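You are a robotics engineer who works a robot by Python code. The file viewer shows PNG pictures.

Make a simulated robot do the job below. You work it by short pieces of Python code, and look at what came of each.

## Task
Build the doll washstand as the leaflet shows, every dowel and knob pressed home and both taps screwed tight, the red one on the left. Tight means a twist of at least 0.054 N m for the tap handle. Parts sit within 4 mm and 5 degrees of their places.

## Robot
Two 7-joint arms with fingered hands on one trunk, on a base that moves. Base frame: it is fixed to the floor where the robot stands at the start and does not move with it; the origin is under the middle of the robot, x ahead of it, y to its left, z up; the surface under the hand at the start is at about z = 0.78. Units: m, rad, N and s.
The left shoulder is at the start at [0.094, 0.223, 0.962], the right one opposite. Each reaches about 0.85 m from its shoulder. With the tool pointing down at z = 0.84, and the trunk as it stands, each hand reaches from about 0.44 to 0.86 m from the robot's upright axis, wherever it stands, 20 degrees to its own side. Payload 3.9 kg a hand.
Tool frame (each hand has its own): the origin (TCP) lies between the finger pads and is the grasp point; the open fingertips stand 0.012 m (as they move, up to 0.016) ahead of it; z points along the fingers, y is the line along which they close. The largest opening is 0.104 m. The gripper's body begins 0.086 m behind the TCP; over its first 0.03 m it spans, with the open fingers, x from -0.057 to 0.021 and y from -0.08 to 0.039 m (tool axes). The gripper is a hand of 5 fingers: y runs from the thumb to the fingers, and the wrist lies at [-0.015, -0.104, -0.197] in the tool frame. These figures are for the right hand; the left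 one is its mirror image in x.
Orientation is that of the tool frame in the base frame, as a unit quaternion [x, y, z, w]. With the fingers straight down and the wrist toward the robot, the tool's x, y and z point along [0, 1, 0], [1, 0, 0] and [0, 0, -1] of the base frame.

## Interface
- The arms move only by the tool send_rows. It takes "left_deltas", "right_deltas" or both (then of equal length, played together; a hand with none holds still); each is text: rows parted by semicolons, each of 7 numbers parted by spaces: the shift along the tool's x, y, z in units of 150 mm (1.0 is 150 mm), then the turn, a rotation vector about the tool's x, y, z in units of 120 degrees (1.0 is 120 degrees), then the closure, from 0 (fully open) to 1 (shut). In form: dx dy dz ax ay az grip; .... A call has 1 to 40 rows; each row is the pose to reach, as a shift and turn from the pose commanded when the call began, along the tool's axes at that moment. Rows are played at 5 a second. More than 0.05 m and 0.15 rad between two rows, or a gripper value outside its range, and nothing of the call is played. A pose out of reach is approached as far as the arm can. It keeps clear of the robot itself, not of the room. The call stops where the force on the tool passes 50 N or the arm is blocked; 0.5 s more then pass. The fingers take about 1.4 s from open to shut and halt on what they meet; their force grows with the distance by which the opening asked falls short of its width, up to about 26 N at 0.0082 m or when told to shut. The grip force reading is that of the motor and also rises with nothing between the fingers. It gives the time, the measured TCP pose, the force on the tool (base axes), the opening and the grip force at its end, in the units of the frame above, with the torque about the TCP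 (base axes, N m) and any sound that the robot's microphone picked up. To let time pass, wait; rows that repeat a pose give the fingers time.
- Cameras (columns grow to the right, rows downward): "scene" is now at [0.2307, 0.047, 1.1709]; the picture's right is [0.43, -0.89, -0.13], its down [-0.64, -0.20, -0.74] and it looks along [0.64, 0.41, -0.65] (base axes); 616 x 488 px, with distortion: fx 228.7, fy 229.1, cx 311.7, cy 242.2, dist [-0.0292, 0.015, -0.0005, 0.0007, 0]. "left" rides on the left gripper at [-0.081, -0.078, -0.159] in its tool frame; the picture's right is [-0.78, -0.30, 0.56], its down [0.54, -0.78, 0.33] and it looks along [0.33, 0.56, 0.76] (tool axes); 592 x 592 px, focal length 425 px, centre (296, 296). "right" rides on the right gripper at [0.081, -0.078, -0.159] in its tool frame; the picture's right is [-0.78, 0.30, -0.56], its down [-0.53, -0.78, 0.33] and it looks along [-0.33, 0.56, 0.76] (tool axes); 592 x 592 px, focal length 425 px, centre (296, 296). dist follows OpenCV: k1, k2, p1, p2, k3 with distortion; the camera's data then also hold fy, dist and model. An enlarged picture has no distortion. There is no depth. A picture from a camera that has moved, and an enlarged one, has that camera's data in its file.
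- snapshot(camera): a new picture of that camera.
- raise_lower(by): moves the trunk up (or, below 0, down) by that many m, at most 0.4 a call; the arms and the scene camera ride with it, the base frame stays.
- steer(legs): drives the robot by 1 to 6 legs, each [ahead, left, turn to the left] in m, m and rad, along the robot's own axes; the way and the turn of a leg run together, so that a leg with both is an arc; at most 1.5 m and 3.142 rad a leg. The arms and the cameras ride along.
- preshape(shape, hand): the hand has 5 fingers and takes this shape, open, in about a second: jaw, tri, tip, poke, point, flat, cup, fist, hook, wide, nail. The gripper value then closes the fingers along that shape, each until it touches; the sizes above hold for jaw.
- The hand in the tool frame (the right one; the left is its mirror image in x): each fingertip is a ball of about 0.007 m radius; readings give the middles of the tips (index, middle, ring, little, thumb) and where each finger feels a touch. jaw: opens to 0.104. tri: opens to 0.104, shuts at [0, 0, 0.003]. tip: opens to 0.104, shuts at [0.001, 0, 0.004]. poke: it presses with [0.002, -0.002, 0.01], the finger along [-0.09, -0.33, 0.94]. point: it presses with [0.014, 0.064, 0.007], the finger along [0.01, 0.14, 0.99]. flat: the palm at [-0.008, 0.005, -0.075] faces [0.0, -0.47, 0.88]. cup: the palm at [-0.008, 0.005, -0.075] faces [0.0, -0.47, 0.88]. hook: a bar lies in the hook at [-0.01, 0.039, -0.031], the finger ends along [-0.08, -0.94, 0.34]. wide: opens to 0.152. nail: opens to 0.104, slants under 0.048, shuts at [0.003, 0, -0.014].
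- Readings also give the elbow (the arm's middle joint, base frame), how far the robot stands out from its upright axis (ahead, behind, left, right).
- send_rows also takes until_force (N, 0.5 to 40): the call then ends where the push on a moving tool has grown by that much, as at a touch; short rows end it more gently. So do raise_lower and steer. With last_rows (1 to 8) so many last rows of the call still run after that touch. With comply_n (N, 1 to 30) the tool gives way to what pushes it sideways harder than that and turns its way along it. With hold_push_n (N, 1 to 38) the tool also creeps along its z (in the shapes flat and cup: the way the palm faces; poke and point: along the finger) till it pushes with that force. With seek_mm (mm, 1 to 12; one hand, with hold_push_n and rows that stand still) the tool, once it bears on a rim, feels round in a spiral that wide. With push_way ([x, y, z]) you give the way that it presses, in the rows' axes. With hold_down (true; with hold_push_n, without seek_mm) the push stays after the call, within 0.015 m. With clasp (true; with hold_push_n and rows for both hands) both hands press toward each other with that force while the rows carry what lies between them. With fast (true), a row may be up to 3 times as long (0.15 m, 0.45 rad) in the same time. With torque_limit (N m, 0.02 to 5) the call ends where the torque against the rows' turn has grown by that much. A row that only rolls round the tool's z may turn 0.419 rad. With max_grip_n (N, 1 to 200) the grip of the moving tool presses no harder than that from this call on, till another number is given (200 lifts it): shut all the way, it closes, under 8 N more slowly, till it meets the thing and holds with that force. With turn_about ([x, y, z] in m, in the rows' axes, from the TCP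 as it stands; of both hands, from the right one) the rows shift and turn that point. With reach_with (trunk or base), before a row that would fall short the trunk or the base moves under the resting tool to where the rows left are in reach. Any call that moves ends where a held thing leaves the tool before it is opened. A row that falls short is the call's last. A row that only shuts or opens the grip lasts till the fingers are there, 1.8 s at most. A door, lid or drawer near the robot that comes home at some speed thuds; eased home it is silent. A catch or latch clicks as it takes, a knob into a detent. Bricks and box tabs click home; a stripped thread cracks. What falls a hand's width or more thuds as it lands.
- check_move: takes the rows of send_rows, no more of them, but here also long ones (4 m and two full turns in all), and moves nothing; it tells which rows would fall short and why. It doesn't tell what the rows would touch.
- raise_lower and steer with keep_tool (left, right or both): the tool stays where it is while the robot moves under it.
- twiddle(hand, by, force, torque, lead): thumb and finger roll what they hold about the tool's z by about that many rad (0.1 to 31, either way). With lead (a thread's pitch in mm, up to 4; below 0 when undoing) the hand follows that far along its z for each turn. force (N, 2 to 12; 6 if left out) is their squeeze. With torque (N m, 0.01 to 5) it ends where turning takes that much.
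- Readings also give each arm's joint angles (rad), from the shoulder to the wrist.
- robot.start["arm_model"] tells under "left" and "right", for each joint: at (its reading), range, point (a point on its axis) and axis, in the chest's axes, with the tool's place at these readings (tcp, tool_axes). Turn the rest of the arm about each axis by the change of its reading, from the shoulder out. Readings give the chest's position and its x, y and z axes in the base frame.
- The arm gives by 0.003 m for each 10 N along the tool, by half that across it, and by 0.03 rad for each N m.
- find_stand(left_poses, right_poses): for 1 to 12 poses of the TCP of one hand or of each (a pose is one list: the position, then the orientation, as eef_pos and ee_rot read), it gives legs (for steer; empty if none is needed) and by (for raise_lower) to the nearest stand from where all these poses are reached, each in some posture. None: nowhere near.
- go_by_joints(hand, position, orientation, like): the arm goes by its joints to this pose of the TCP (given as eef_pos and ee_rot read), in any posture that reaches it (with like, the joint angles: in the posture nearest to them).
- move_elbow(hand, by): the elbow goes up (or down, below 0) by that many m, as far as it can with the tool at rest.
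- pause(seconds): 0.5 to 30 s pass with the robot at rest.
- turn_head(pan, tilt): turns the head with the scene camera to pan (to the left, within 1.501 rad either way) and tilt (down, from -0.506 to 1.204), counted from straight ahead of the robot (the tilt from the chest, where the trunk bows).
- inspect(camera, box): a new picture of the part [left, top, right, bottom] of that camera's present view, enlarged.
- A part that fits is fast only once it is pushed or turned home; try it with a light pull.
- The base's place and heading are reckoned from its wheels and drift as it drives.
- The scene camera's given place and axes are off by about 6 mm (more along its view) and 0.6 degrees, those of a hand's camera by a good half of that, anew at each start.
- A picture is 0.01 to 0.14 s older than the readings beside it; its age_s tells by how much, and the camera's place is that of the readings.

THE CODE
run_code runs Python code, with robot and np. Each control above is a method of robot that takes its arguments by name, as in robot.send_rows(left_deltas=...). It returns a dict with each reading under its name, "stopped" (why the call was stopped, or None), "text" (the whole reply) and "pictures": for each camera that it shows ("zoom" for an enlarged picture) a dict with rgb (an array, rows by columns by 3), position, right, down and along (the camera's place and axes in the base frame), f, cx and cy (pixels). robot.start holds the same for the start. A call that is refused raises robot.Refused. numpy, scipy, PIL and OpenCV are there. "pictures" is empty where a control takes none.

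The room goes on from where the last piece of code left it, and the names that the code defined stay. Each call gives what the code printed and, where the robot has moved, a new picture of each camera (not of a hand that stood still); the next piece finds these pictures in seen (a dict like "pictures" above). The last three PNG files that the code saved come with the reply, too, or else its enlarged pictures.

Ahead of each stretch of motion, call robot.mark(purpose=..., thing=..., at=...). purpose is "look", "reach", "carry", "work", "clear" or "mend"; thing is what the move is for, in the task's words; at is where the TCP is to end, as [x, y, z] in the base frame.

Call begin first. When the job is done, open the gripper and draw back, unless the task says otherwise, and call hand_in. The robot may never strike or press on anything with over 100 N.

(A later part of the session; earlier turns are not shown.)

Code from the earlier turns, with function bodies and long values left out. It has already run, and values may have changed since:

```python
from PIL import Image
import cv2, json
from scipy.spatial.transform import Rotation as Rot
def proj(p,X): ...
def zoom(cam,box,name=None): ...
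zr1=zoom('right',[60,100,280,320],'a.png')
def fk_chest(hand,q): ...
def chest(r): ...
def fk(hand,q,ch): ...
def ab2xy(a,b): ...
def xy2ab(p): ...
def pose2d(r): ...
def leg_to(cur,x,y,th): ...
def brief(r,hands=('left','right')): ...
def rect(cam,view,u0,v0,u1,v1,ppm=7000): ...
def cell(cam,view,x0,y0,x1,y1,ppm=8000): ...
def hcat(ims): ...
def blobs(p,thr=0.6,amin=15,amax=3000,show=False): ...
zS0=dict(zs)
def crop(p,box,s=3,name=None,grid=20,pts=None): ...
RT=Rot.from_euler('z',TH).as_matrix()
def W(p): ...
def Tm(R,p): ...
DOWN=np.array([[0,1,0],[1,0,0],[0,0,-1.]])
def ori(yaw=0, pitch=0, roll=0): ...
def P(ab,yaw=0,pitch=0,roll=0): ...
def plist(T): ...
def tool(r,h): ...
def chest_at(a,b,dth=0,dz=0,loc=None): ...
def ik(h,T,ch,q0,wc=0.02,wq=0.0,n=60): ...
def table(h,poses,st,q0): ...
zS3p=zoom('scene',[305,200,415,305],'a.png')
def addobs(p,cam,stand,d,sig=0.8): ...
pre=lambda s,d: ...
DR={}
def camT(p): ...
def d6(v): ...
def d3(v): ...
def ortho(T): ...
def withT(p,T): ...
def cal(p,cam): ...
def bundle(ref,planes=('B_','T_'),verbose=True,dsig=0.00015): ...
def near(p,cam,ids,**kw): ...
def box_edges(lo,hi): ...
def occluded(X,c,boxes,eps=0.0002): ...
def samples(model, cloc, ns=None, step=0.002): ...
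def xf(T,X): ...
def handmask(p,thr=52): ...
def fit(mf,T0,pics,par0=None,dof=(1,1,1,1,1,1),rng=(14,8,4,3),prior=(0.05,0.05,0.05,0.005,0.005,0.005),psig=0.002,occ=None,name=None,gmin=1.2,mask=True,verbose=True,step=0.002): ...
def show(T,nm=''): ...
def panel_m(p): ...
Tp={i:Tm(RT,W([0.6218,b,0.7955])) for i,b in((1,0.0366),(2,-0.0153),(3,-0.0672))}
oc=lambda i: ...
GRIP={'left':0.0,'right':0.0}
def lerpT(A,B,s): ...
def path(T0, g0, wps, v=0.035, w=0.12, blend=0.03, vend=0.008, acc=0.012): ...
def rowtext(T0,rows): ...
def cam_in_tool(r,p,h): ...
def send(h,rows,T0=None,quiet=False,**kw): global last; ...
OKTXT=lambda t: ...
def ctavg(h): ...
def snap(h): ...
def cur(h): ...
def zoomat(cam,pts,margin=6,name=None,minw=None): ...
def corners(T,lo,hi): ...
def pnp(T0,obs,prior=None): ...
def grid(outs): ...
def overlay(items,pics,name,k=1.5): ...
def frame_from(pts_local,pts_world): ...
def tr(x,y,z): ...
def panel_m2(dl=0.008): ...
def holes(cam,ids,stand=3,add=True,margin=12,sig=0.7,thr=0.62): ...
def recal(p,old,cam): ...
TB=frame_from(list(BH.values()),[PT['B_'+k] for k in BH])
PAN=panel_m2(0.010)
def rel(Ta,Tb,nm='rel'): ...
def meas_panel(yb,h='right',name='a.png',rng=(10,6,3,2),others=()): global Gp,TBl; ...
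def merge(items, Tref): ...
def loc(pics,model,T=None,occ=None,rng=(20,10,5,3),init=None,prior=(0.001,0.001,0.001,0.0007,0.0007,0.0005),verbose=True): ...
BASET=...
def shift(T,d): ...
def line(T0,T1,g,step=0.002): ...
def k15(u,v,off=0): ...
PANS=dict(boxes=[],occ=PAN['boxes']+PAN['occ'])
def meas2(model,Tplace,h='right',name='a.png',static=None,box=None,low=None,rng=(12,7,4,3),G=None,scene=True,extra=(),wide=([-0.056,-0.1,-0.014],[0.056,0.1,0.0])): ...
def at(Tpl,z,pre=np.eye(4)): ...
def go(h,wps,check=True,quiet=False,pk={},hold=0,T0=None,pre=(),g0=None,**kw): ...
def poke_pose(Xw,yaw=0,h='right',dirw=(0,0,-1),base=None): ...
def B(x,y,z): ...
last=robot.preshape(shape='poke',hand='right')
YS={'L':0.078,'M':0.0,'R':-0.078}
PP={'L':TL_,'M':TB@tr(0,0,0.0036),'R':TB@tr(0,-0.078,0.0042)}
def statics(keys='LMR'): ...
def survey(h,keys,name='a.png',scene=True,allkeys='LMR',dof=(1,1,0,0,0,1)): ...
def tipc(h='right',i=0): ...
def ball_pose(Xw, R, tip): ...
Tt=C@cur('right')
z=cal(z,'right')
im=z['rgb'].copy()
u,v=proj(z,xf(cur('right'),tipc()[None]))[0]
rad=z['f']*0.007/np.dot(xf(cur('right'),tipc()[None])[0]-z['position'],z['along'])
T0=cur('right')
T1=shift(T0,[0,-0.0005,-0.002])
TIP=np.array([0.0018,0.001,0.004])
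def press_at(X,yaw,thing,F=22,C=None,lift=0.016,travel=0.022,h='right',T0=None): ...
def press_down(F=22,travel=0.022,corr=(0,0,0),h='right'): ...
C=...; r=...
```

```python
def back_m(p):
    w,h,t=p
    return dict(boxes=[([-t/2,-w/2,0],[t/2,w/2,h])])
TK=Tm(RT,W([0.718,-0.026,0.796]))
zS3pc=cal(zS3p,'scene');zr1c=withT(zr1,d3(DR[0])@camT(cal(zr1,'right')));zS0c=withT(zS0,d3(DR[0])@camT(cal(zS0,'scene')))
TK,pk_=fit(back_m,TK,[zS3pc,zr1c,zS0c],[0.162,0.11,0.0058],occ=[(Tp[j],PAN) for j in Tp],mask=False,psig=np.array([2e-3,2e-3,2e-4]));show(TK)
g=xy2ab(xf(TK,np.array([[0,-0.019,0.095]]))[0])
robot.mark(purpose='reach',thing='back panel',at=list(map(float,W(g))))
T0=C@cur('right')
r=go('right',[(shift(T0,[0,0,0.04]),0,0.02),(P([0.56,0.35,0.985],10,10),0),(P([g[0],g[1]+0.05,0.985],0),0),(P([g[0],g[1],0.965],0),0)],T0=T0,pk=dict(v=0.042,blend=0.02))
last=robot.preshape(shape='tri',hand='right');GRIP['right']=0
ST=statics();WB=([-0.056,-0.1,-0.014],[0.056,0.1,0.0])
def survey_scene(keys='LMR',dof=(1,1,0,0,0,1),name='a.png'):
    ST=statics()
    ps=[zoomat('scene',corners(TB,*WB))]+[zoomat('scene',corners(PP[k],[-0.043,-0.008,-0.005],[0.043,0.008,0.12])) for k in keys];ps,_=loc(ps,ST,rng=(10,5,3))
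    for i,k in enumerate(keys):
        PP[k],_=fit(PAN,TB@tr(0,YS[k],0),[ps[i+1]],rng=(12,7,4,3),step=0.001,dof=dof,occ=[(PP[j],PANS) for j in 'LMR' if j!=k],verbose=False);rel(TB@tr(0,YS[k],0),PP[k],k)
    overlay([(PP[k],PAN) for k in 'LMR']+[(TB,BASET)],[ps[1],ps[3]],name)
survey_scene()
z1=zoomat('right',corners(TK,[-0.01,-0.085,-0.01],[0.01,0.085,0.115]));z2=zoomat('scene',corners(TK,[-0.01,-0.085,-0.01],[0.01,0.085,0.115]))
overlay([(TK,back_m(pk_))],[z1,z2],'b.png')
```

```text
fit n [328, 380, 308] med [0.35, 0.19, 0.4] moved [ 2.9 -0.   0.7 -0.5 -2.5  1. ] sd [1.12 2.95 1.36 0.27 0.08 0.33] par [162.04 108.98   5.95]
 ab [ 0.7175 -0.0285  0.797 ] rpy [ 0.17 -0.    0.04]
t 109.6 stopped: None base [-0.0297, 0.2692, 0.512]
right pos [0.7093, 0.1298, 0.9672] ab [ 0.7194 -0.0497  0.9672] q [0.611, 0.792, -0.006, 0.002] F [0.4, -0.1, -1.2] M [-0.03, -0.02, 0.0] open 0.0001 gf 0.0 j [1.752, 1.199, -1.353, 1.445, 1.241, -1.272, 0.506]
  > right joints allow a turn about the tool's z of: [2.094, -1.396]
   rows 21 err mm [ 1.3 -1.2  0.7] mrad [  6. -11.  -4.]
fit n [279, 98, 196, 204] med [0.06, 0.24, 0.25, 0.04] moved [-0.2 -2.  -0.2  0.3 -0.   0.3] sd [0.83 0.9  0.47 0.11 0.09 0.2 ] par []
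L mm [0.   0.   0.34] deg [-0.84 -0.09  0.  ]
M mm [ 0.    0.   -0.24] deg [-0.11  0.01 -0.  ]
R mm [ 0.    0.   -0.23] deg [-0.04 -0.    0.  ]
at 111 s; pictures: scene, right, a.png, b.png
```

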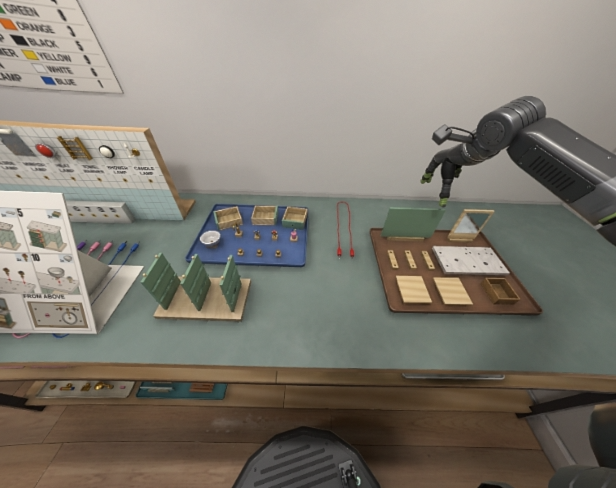

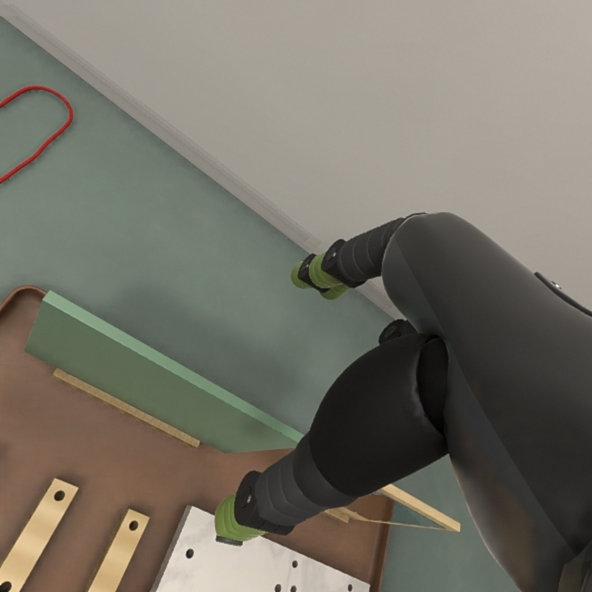

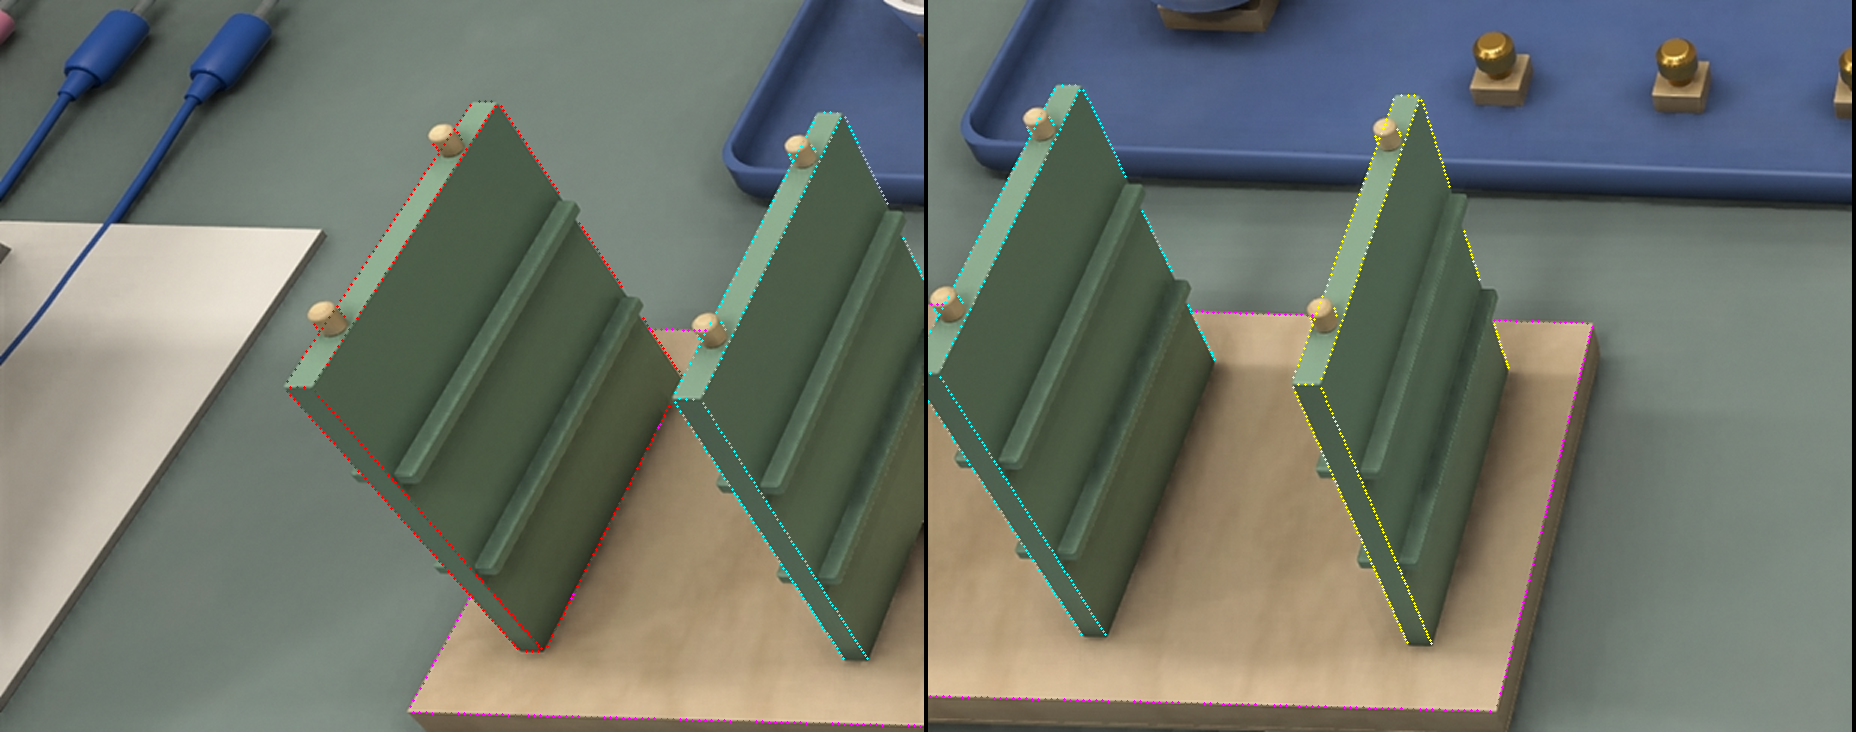

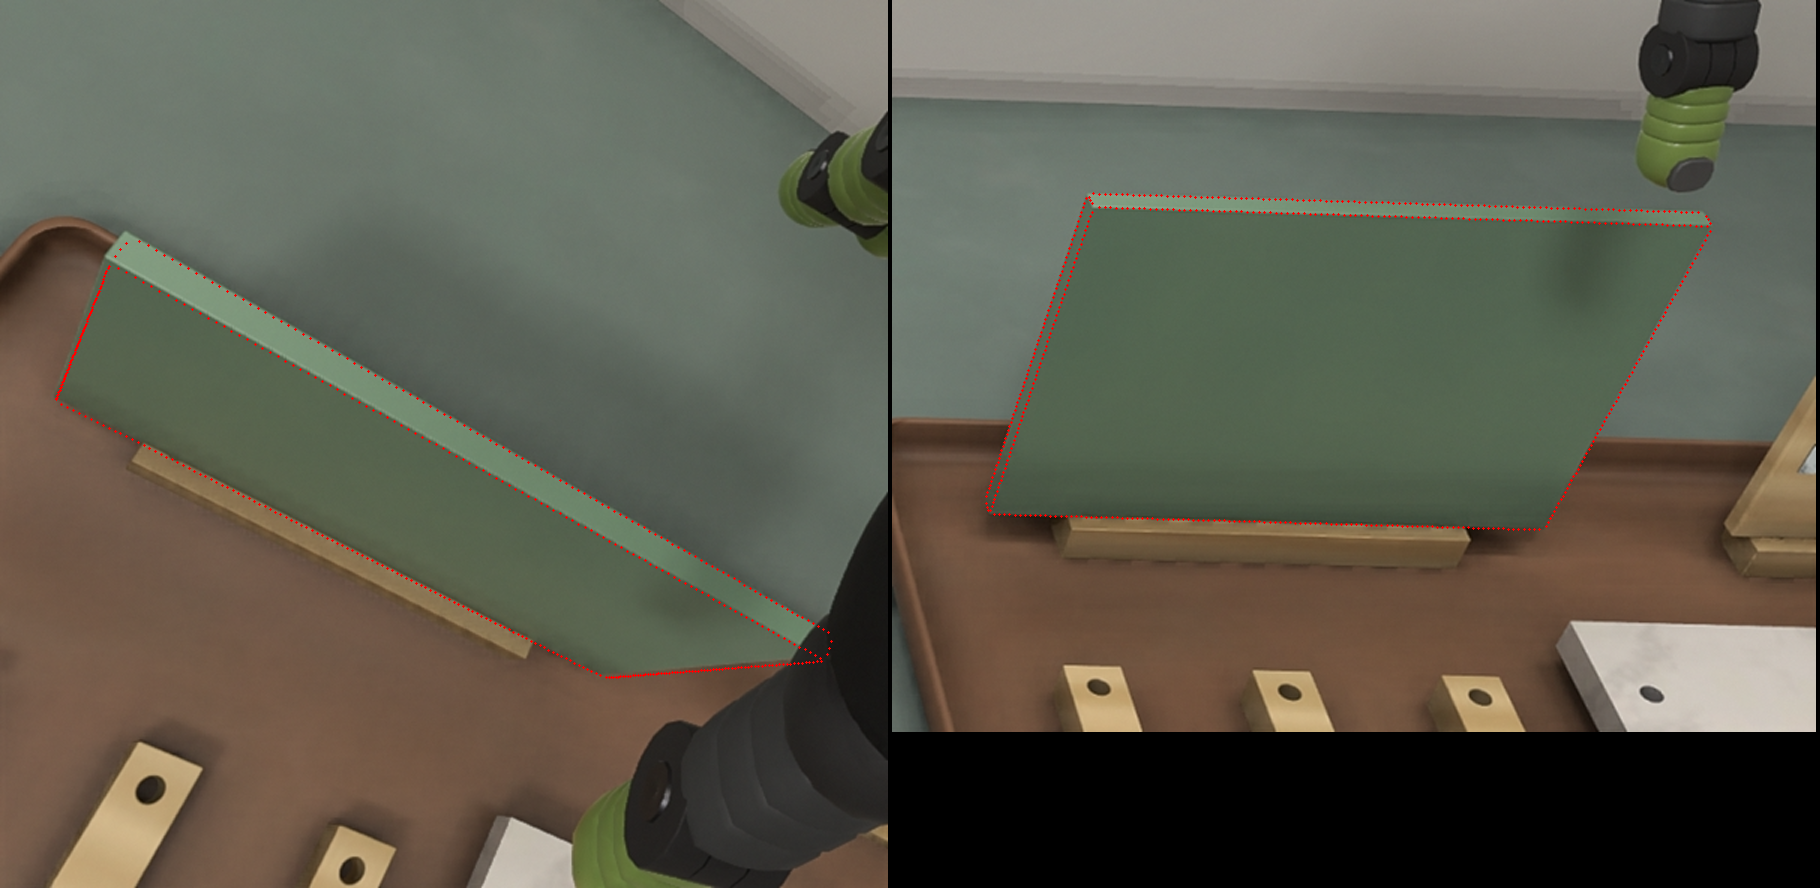

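```python
BACK=dict(boxes=[([-0.0029,-0.0809,0.0001],[0.0029,0.0809,0.1089])])
TK,_=fit(BACK,TK,[z2,zS3pc,zr1c],occ=[],mask=False,rng=(4,3),dof=(0,0,1,1,1,1));show(TK)
TKh,_=fit(BACK,TK,[z1],rng=(10,6,3),dof=(0,0,1,1,1,0));show(TKh)
tg=TKh@Tm(RT.T@ori(0),[0,-0.021,0.094]);tg[:3,:3]=Rot.from_euler('z',Rot.from_matrix(TKh[:3,:3]).as_euler('zyx')[0]).as_matrix()@DOWN
r=go('right',[(shift(tg,[0,0,0.04]),0.72),(tg,0.76,0.015)])
z1=zoomat('right',corners(TK,[-0.01,-0.085,-0.01],[0.01,0.085,0.115]))
TKh,_=fit(BACK,TK,[z1],rng=(14,8,4,3),dof=(0,0,1,1,1,0));D=rel(cur('right'),TKh@tr(0,-0.021,0.094),'grip point in tool')
overlay([(TKh,BACK)],[z1],'a.png')
```

```text
fit n [410, 362, 398] med [0.35, 0.28, 0.24] moved [ 0.   0.   0.7 -0.3  0.2  0.4] sd [0.   0.   0.61 0.09 0.04 0.08] par []
 ab [ 0.7172 -0.0282  0.7974] rpy [ 0.17 -0.    0.08]
fit n [337] med [0.2] moved [ 0.   0.  -1.6  0.5  1.1  0. ] sd [0.   0.   0.48 0.02 0.05 0.  ] par []
 ab [ 0.7177 -0.0271  0.7974] rpy [ 0.17 -0.   -0.01]
t 113.5 stopped: None base [-0.0297, 0.2692, 0.512]
right pos [0.7066, 0.1308, 0.8917] ab [ 0.717  -0.0481  0.8917] q [0.615, 0.789, 0.004, -0.002] F [-0.2, -0.1, 0.3] M [-0.01, -0.02, -0.02] open 0.0239 gf 0.1 j [1.592, 1.241, -1.381, 1.503, 1.187, -1.093, 0.595]
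  > right joints allow a turn about the tool's z of: [2.094, -1.571]
   rows 10 err mm [-1.   0.8  0.8] mrad [-4.  5.  4.]
fit n [235] med [0.21] moved [ 0.   0.  -0.4  1.   1.1  0. ] sd [0.   0.   0.85 0.04 0.06 0.  ] par []
grip point in tool mm [-0.74  1.5   0.84] deg [179.88  -0.23  89.73]
at 114 s; pictures: scene, right, a.png
```

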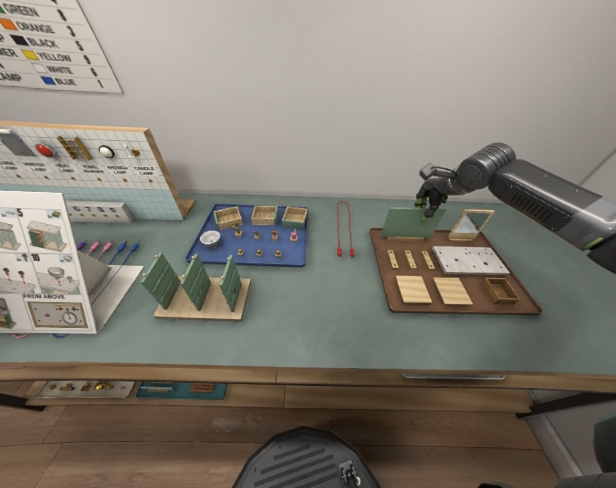

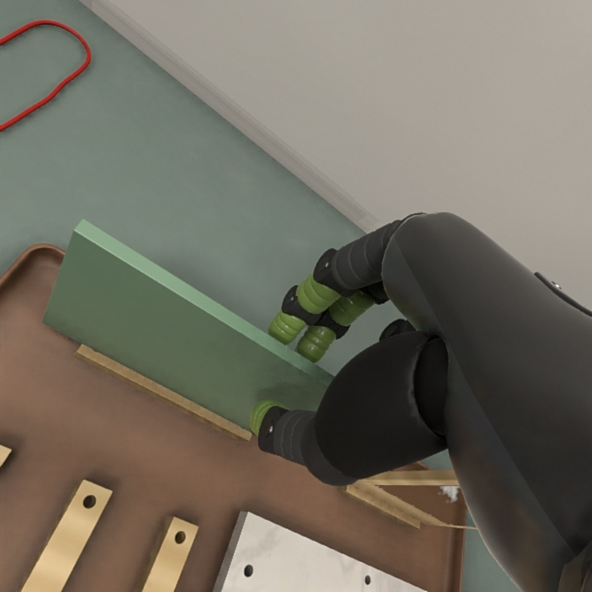

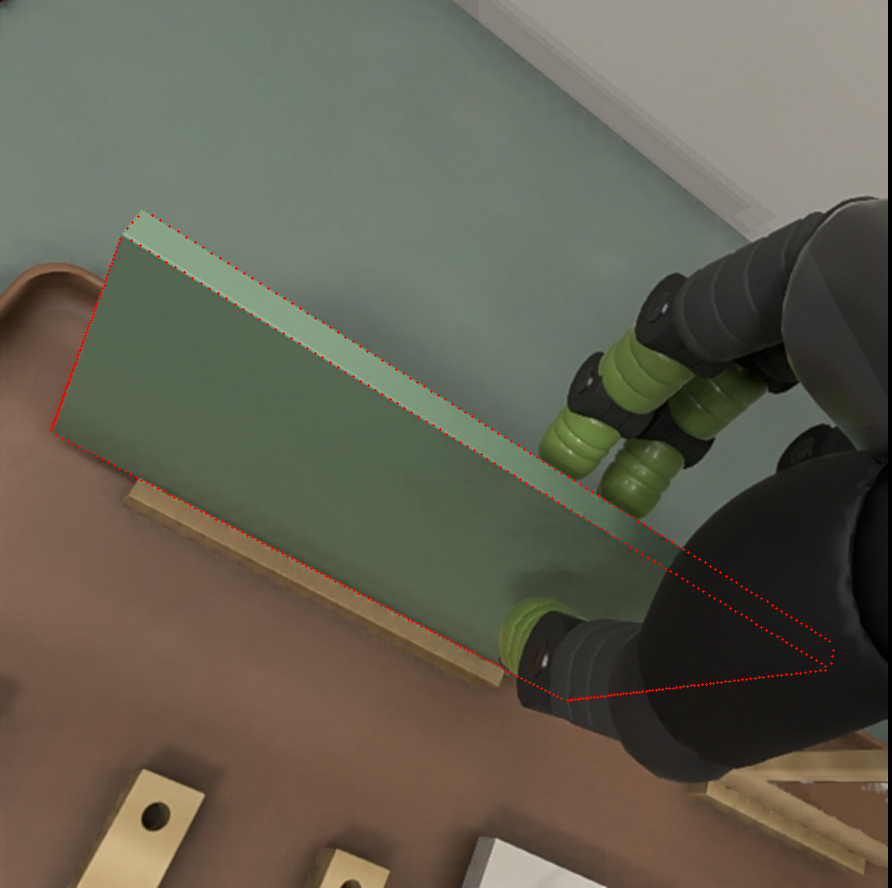

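```python
T0=cur('right');T1=T0@tr(0,0.0012,0)
r=send('right',[(T1,0.88),(T1,1.0)],T0,max_grip_n=9);print(r['right_fingertips'])
assert r['right_grasp_force']>6
Gp=np.linalg.inv(T1)@TKh
robot.mark(purpose='carry',thing='back panel',at=list(map(float,B(0.044,-0.021,0.094))))
T0=cur('right');r=go('right',[(shift(T0,[0,0,0.016]),1,0.006),(shift(T0,[0,0,0.042]),1,0.012)]);print(r['right_fingertips'])
BACK['cyls']=[([0,s*0.05,-0.0005],[0,s*0.05,-0.0085],0.0025) for s in(-1,1)]
KB=([-0.01,-0.085,-0.015],[0.01,0.085,0.115])
Tg=cur('right')@Gp
z1=zoomat('right',corners(Tg,*KB),margin=10);z2=zoomat('scene',corners(Tg,*KB))
Th,_=fit(BACK,Tg,[z1,z2],rng=(25,14,8,4,3));rel(Tg,Th)
overlay([(Th,BACK)],[z1,z2],'a.png')
```

```text
t 114.9 stopped: None base [-0.0297, 0.2692, 0.512]
right pos [0.706, 0.1313, 0.8909] ab [ 0.7165 -0.0474  0.8909] q [0.615, 0.789, 0.004, -0.002] F [0.7, -0.5, -1.1] M [-0.02, 0.02, 0.02] open 0.0 gf 9.5 j [1.592, 1.237, -1.381, 1.497, 1.187, -1.093, 0.595]
  > right_touch: [[0.0091, 0.0021, 0.0054], [-0.0088, 0.0016, 0.0034], -, -, [-0.0002, -0.004, 0.0024]]
  > right joints allow a turn about the tool's z of: [2.094, -1.571]
[[0.0092, 0.006, 0.0047], [-0.0088, 0.0069, 0.0037], [-0.0248, -0.0071, -0.058], [-0.0365, -0.0078, -0.0639], [-0.0006, -0.0102, 0.0029]]
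t 116.3 stopped: None base [-0.0297, 0.2692, 0.512]
right pos [0.7062, 0.1316, 0.9345] ab [ 0.7168 -0.0472  0.9345] q [0.615, 0.788, 0.002, -0.002] F [0.7, -1.0, -0.9] M [0.0, -0.03, 0.02] open 0.0004 gf 8.7 j [1.656, 1.223, -1.332, 1.48, 1.215, -1.196, 0.55]
  > right_touch: [[0.0075, 0.0038, 0.0043], [-0.0094, 0.0039, 0.0041], -, -, [0.0001, -0.003, 0.0021]]
  > right joints allow a turn about the tool's z of: [2.094, -1.396]
   rows 5 err mm [-0.3 -0.7 -0. ] mrad [ 0. -1. -1.]
[[0.0076, 0.0064, 0.0035], [-0.009, 0.0081, 0.0037], [-0.0251, -0.0052, -0.0643], [-0.0369, -0.0063, -0.0693], [-0.0001, -0.0086, 0.0027]]
fit n [262, 348] med [0.32, 0.86] moved [ 9.7 17.2 -6.  -1.3  0.6 -0.5] sd [1.01 0.95 1.06 0.09 0.08 0.09] par []
rel mm [-1.29  0.57 -0.53] deg [ 0.55  0.99 -0.34]
at 116 s; pictures: scene, right, a.png
```

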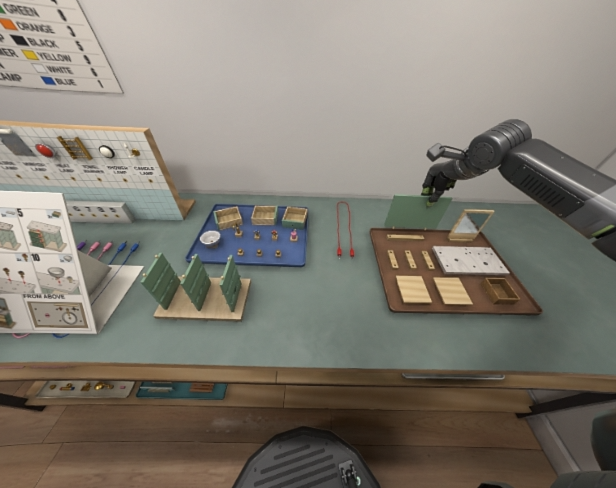

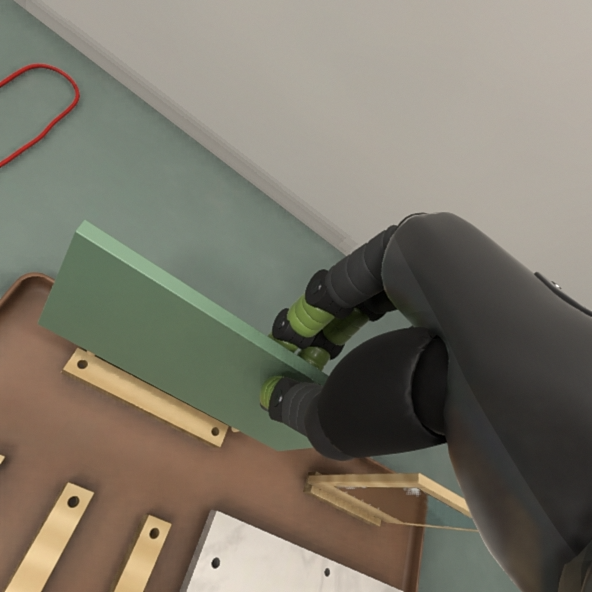

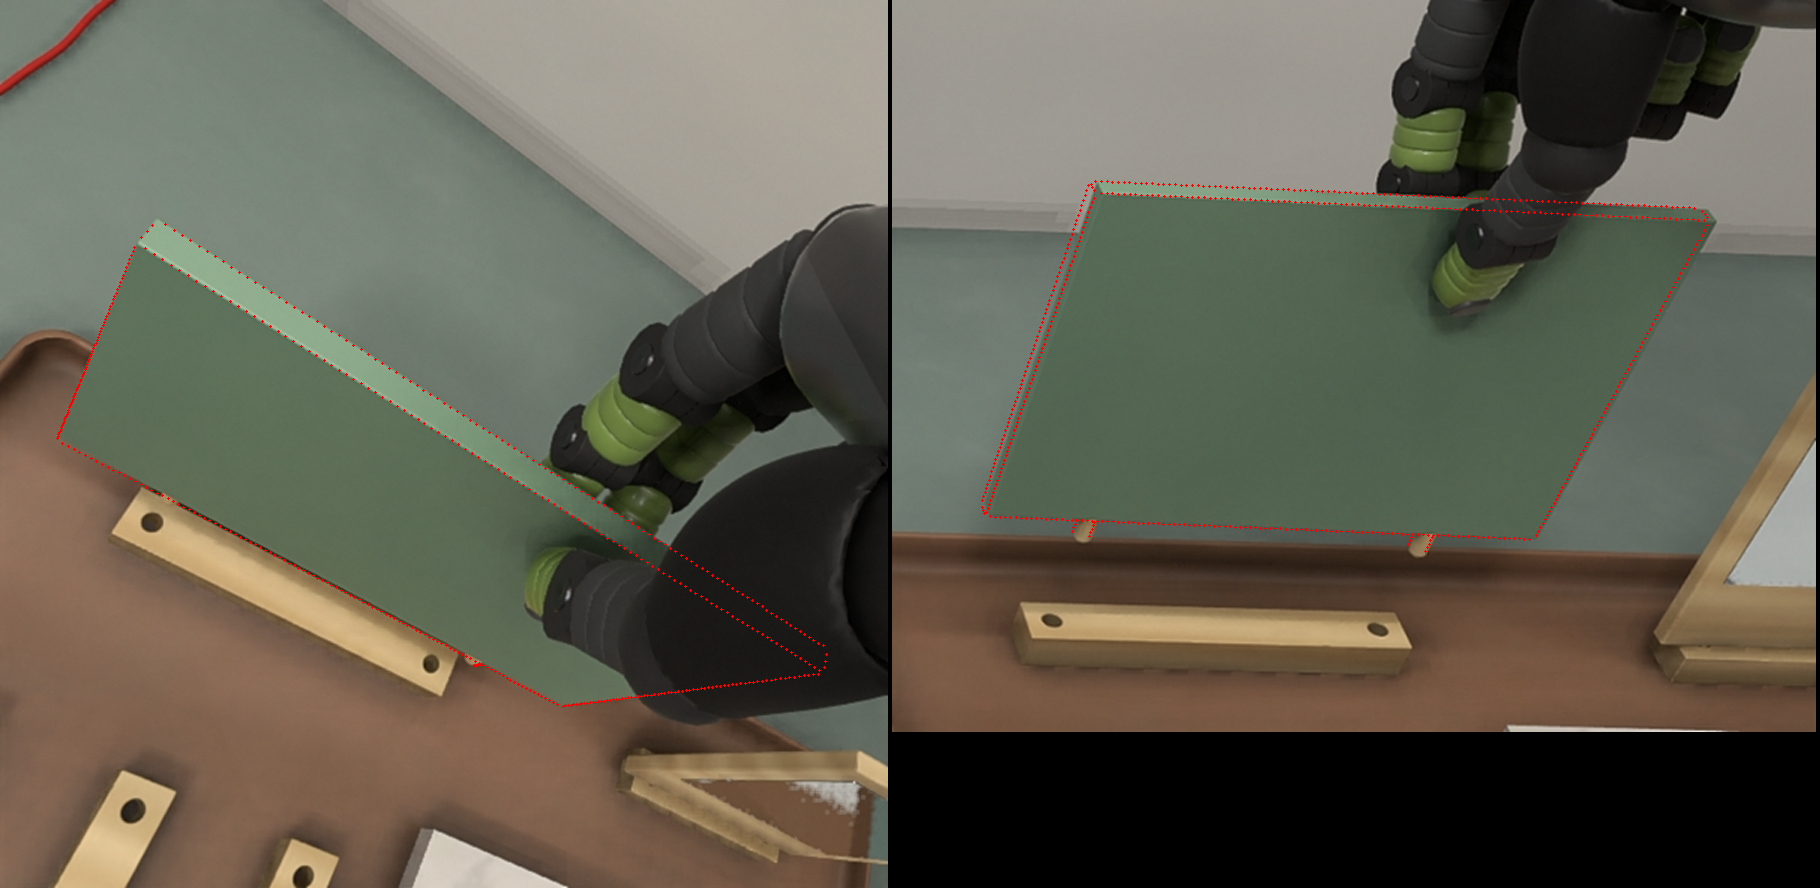

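```python
Th,_=fit(BACK,Th,[z1],rng=(5,3),prior=(0.003,0.003,0.003,0.0003,0.0003,0.0003));Gp=np.linalg.inv(cur('right'))@Th
TKp=TB@tr(0.0441,0,0);tgt=TKp@tr(0.007,0,0.019)@np.linalg.inv(Gp)
T0=cur('right')
r=go('right',[(shift(T0,[-0.13,0.14,0.0]),1),(shift(tgt,[0.028,-0.2,0.025]),1),(shift(tgt,[0.022,-0.005,0.022]),1,0.03),(tgt,1,0.012)],pk=dict(v=0.038,blend=0.012));print(r['right_fingertips'])
PANE=dict(boxes=PAN['boxes'],occ=PAN['occ'])
ST=merge([(TB,BASET),(TB@tr(0,0.078,0),PANS),(TB,PANS),(TB@tr(0,-0.078,0),PANS)],TB)
DWK=dict(circles=[([0,s*0.05,-d],(0,0,1),r_) for s in(-1,1) for d,r_ in((0.010,0.0015),(0.009,0.0025))],occ=BACK['boxes'])
Th,C,G2=meas2(BACK,TKp,box=KB,low=([-0.01,-0.0,-0.02],[0.01,0.085,0.03]),static=ST,extra=[DWK],rng=(20,12,7,4,3))
```

```text
fit n [261] med [0.29] moved [ 2.2  1.4  2.8 -0.1  0.1  0.1] sd [1.39 1.1  1.14 0.1  0.09 0.27] par []
t 121.8 stopped: None base [-0.0297, 0.2692, 0.512]
right pos [0.3916, 0.6272, 0.9083] ab [0.5346 0.5108 0.9083] q [0.616, 0.788, 0.004, 0.01] F [0.2, 0.5, -0.4] M [-0.04, 0.03, -0.01] open 0.0008 gf 8.6 j [1.758, -0.079, -1.552, 1.347, 0.958, -1.674, 1.648]
  > right_touch: [[0.0079, 0.0026, 0.0038], [-0.009, 0.0018, 0.0028], -, -, [-0.0004, -0.0042, 0.003]]
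  > right joints allow a turn about the tool's z of: [0.698, -2.443]
   rows 22 err mm [-1.1 -2.1 -1.1] mrad [ 4. -1. -2.]
[[0.0077, 0.0071, 0.0052], [-0.0092, 0.0064, 0.0046], [-0.0254, -0.0037, -0.0658], [-0.0369, -0.0063, -0.0693], [0.0013, -0.0091, 0.0032]]
fit n [50, 35, 18] med [0.35, 0.48, 0.29] moved [-0.2 -0.1 -0.1 -1.1 -1.5  0.8] sd [1.1  1.01 0.87 0.05 0.07 0.21] par []
fit n [382, 156] med [0.16, 0.26] moved [-20.1  24.5  -6.   -3.2  -1.9   1.6] sd [2.26 1.15 1.08 0.1  0.15 0.37] par []
hand cam mm [ 3.51 -2.71 18.66] deg [-1.23  1.61 -0.24]
fit n [278, 94] med [0.07, 0.16] moved [-0.  -1.4 -0.2  0.4 -0.   0.3] sd [0.85 1.4  0.6  0.16 0.11 0.26] par []
fit n [383, 157, 589] med [0.22, 0.34, 0.13] moved [-6.1  3.5 -2.7  0.4 -0.3 -1.2] sd [0.57 0.36 0.37 0.03 0.05 0.08] par []
both mm [ 3.83 -3.06 17.45] deg [-1.58  1.81 -0.4 ]
at 122 s; pictures: scene, right, a.png
```

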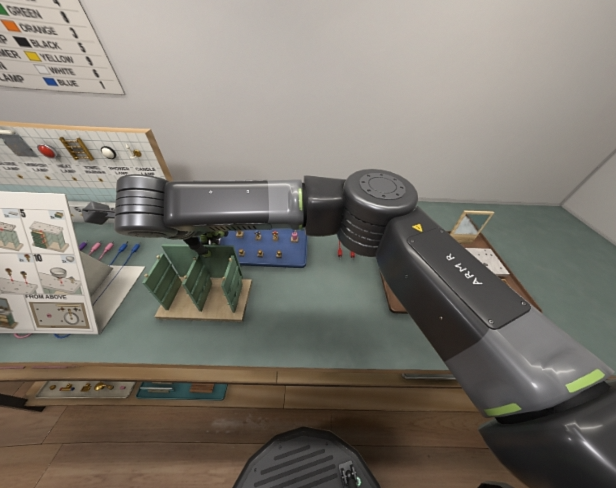

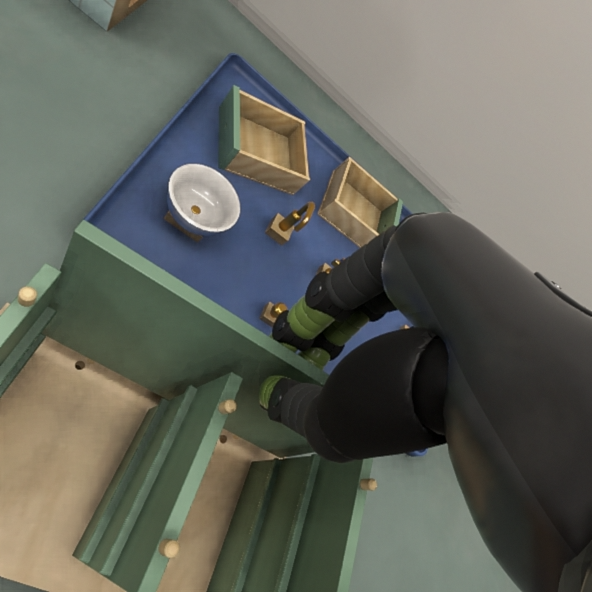

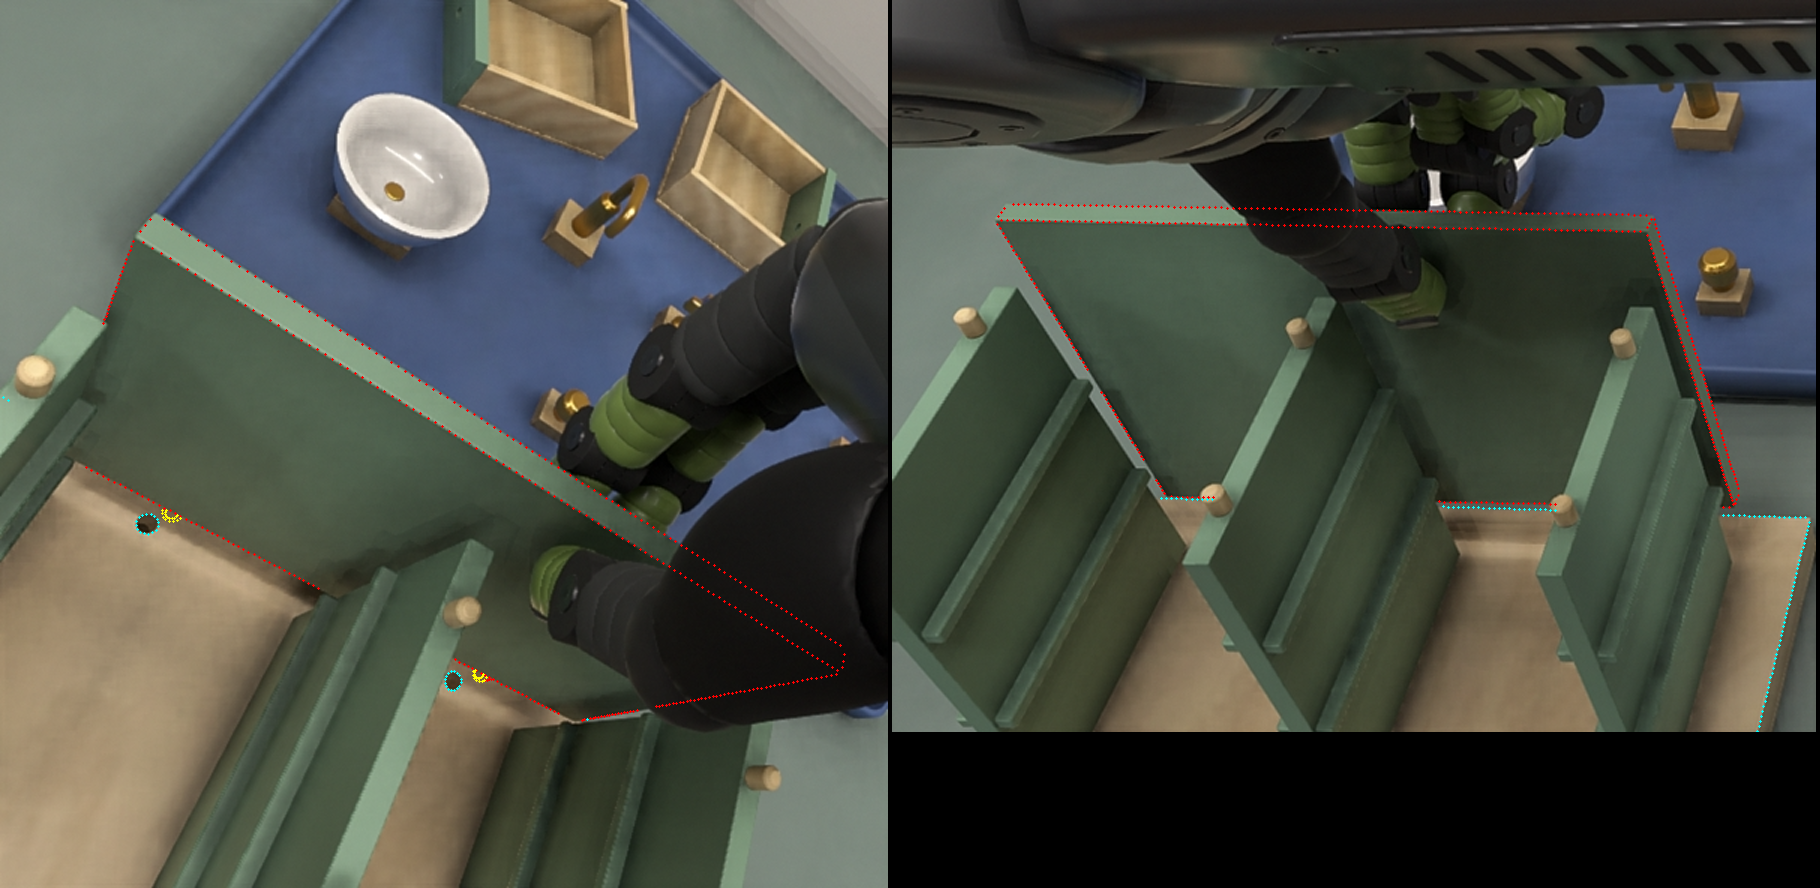

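```python
PANT=dict(lines=[e for e in box_edges(np.array([-0.0399,-0.0029,0.0001]),np.array([0.0399,0.0029,0.1099])) if max(e[0][2],e[1][2])>0.05],occ=PAN['boxes']+PAN['occ'],cyls=PAN['cyls'][:2])
ST=merge([(TB,BASET),(TB@tr(0,0.078,0),PANS),(TB,PANT),(TB@tr(0,-0.078,0),PANT)],TB)
WB2=([-0.056,-0.1,-0.014],[0.056,0.1,0.11])
Th,C,Gp=meas2(BACK,TKp,box=KB,low=([-0.01,-0.06,-0.02],[0.01,0.06,0.01]),static=ST,extra=[DWK],G=G2,wide=WB2)
T0=cur('right');T1=at(TKp,0.013,d6([0,0.004,0,0,0,0]))
r=send('right',[(lerpT(T0,T1,0.4),1),(lerpT(T0,T1,0.8),1),(T1,1)],T0)
Th,C,G2=meas2(BACK,TKp,box=KB,low=([-0.01,-0.06,-0.02],[0.01,0.06,0.01]),static=ST,extra=[DWK],wide=WB2)
z=zoomat('right',corners(TKp,[-0.01,-0.06,-0.005],[0.01,0.06,0.02]),name='b.png')
```

```text
fit n [358, 249, 167] med [0.27, 0.25, 0.36] moved [-3.6 -0.1 -2.2 -1.2 -1.5  1. ] sd [0.45 0.47 0.53 0.04 0.05 0.07] par []
fit n [381, 198] med [0.16, 0.19] moved [ 5.6 -2.5  1.5 -0.3  0.4  0.9] sd [2.08 1.01 0.91 0.11 0.14 0.35] par []
hand cam mm [ 3.67 -2.61 18.1 ] deg [-1.06  1.67 -0.18]
fit n [910, 607] med [0.15, 0.24] moved [ 0.5 -2.8  0.1  0.3  0.   0.4] sd [0.37 0.58 0.36 0.08 0.06 0.12] par []
fit n [385, 201, 596] med [0.19, 0.2, 0.15] moved [-8.5  2.  -3.5  0.2 -0.6 -0.6] sd [0.59 0.35 0.36 0.03 0.05 0.08] par []
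both mm [ 3.83 -3.24 17.54] deg [-1.55  1.78 -0.39]
t 122.7 stopped: None base [-0.0297, 0.2692, 0.512]
right pos [0.3855, 0.6264, 0.9039] ab [0.5285 0.5116 0.9039] q [0.613, 0.79, 0.022, 0.009] F [-0.5, -0.3, -0.5] M [-0.06, 0.0, -0.02] open 0.0014 gf 8.6 j [1.747, -0.065, -1.562, 1.403, 0.925, -1.669, 1.695]
  > right_touch: [[0.0078, 0.0023, 0.003], [-0.0096, 0.003, 0.0033], -, -, [-0.0001, -0.0046, 0.0029]]
  > right joints allow a turn about the tool's z of: [0.873, -2.618]
fit n [379, 238, 154] med [0.22, 0.27, 0.32] moved [ 0.1 -1.6 -2.6 -1.7  0.6 -1.3] sd [0.44 0.52 0.59 0.04 0.06 0.07] par []
fit n [337, 202] med [0.14, 0.14] moved [-1.  -5.  17.  -0.4 -0.5  0.8] sd [2.33 1.27 1.01 0.16 0.21 0.49] par []
hand cam mm [ 0.19 -1.45 14.6 ] deg [-0.21  0.11  1.07]
fit n [854, 584] med [0.14, 0.2] moved [ 0.5 -2.9  0.1  0.3  0.1  0.3] sd [0.37 0.65 0.37 0.08 0.06 0.13] par []
fit n [338, 203, 485] med [0.19, 0.18, 0.14] moved [-6.6  2.8 -2.5  0.3 -0.2 -1. ] sd [0.82 0.37 0.51 0.04 0.08 0.1 ] par []
both mm [ 0.48 -1.62 13.65] deg [-0.59  0.26  0.93]
at 123 s; pictures: scene, right, a.png, b.png
```

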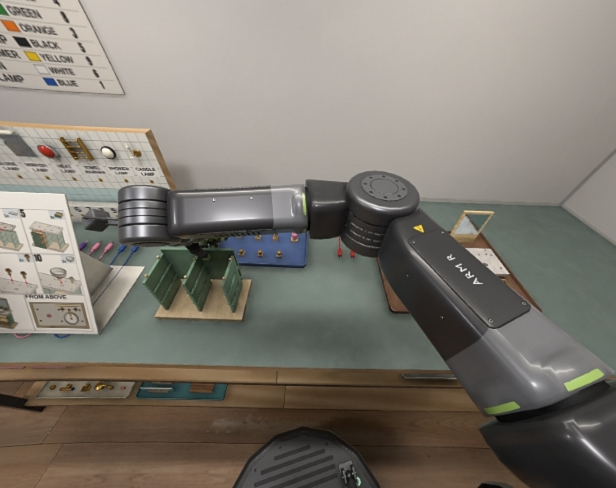

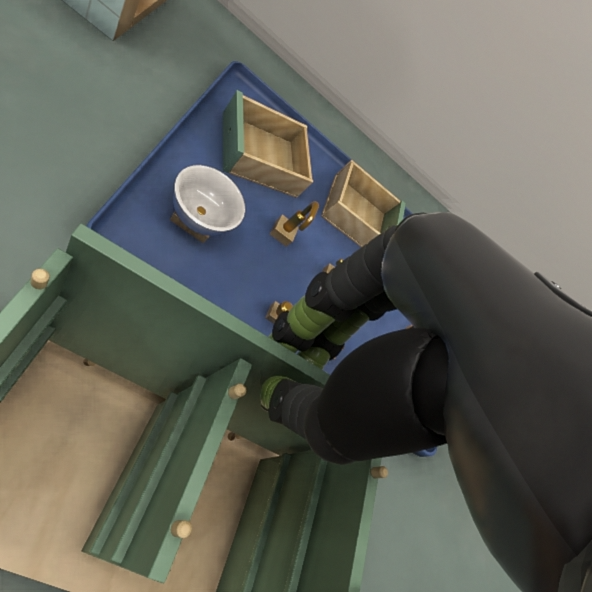

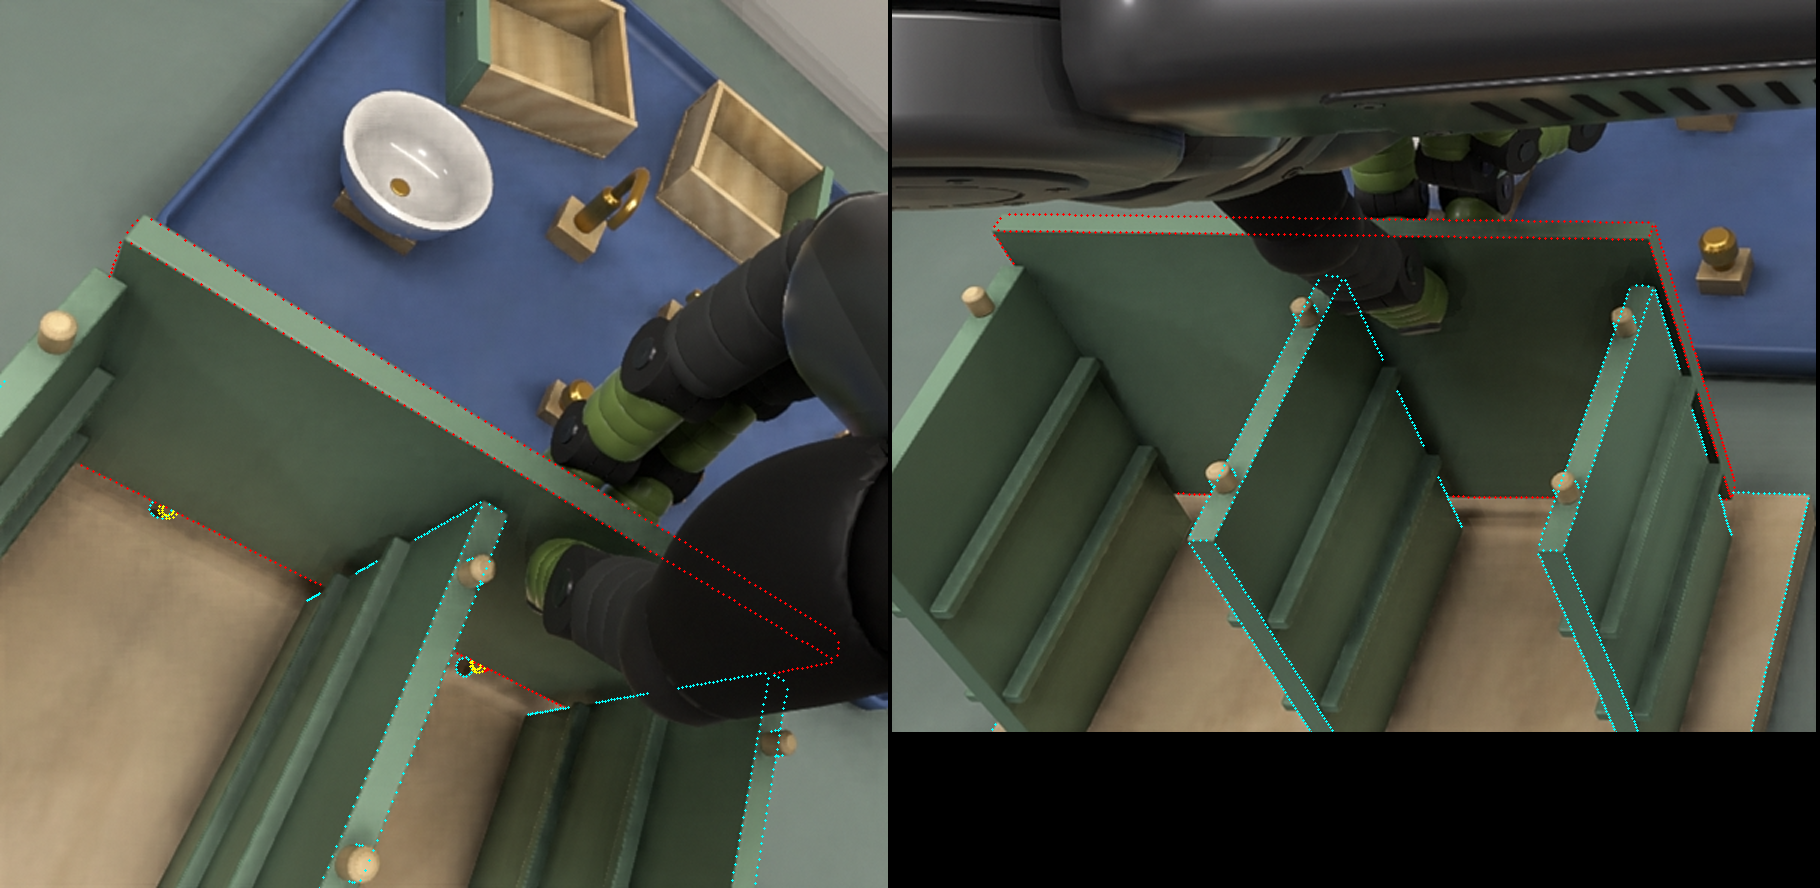

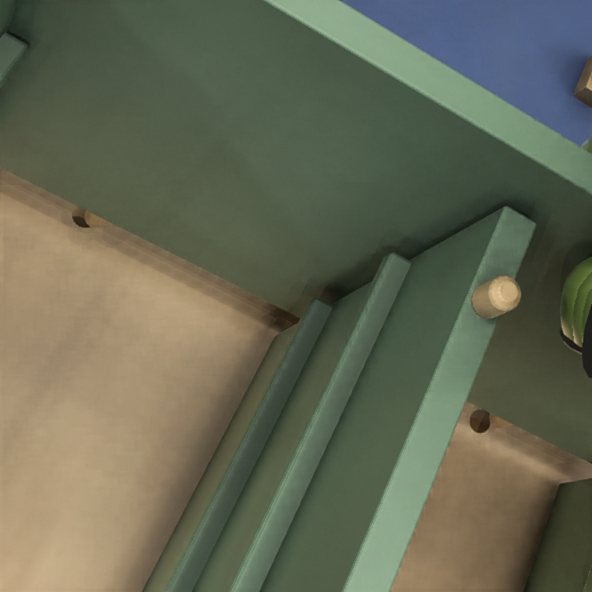

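```python
Gp=G2;T0=cur('right');ln=d6([0,0.003,0,0,0,0])
robot.mark(purpose='work',thing='back panel',at=list(map(float,at(TKp,0)[:3,3])))
rows=[(at(TKp,0.0128,ln),1),(at(TKp,0.012,ln),1)]+line(at(TKp,0.012,ln),at(TKp,-0.003),1,0.0015)
r=send('right',rows,T0,until_force=6);print(r['right_fingertips'])
Th,C,G2=meas2(BACK,TKp,box=KB,low=([-0.01,-0.06,-0.02],[0.01,0.06,0.01]),static=ST,wide=WB2)
```

```text
t 125.0 stopped: stopped in row 9 (right hand): the force on the tool changed by as much as was asked; the commanded pose now lies on the row's line, as far along as the tool got base [-0.0297, 0.2692, 0.512]
right pos [0.3838, 0.6268, 0.8975] ab [0.5269 0.5124 0.8975] q [0.62, 0.784, 0.026, 0.008] F [0.3, -1.3, 1.0] M [-0.03, 0.01, -0.01] open 0.0014 gf 8.6 j [1.735, -0.072, -1.567, 1.407, 0.908, -1.677, 1.724]
  > right_touch: [[0.008, 0.0021, 0.0052], [-0.0086, 0.0022, 0.0038], -, -, [0.001, -0.0044, 0.0029]]
  > right joints allow a turn about the tool's z of: [0.873, -2.618]
  > stopped in row 9 (right hand): the force on the tool changed by as much as was asked; the commanded pose now lies on the row's line, as far along as the tool got
[[0.0097, 0.0073, 0.0044], [-0.0085, 0.0075, 0.0034], [-0.0254, -0.0037, -0.0658], [-0.037, -0.005, -0.0701], [0.0004, -0.0089, 0.0032]]
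fit n [426, 222, 145] med [0.2, 0.25, 0.31] moved [-0.9 -1.3 -0.5 -1.2  1.8 -0. ] sd [0.54 0.52 0.67 0.04 0.07 0.07] par []
fit n [331, 196] med [0.09, 0.11] moved [ 7.3 -6.1  4.1 -0.1  0.7  1.8] sd [2.44 1.27 1.08 0.16 0.23 0.5 ] par []
hand cam mm [-0.21  0.53  9.8 ] deg [ 0.18 -0.54  0.03]
fit n [817, 579] med [0.15, 0.24] moved [ 0.3 -2.7 -0.   0.3  0.1  0.3] sd [0.36 0.65 0.38 0.08 0.07 0.14] par []
fit n [336, 197, 394] med [0.18, 0.15, 0.25] moved [-6.9  3.5 -2.5  0.4 -0.1 -1.3] sd [1.05 0.44 0.58 0.05 0.1  0.14] par []
both mm [0.22 0.4  8.48] deg [-0.21 -0.34 -0.11]
at 125 s; pictures: scene, right, a.png
```

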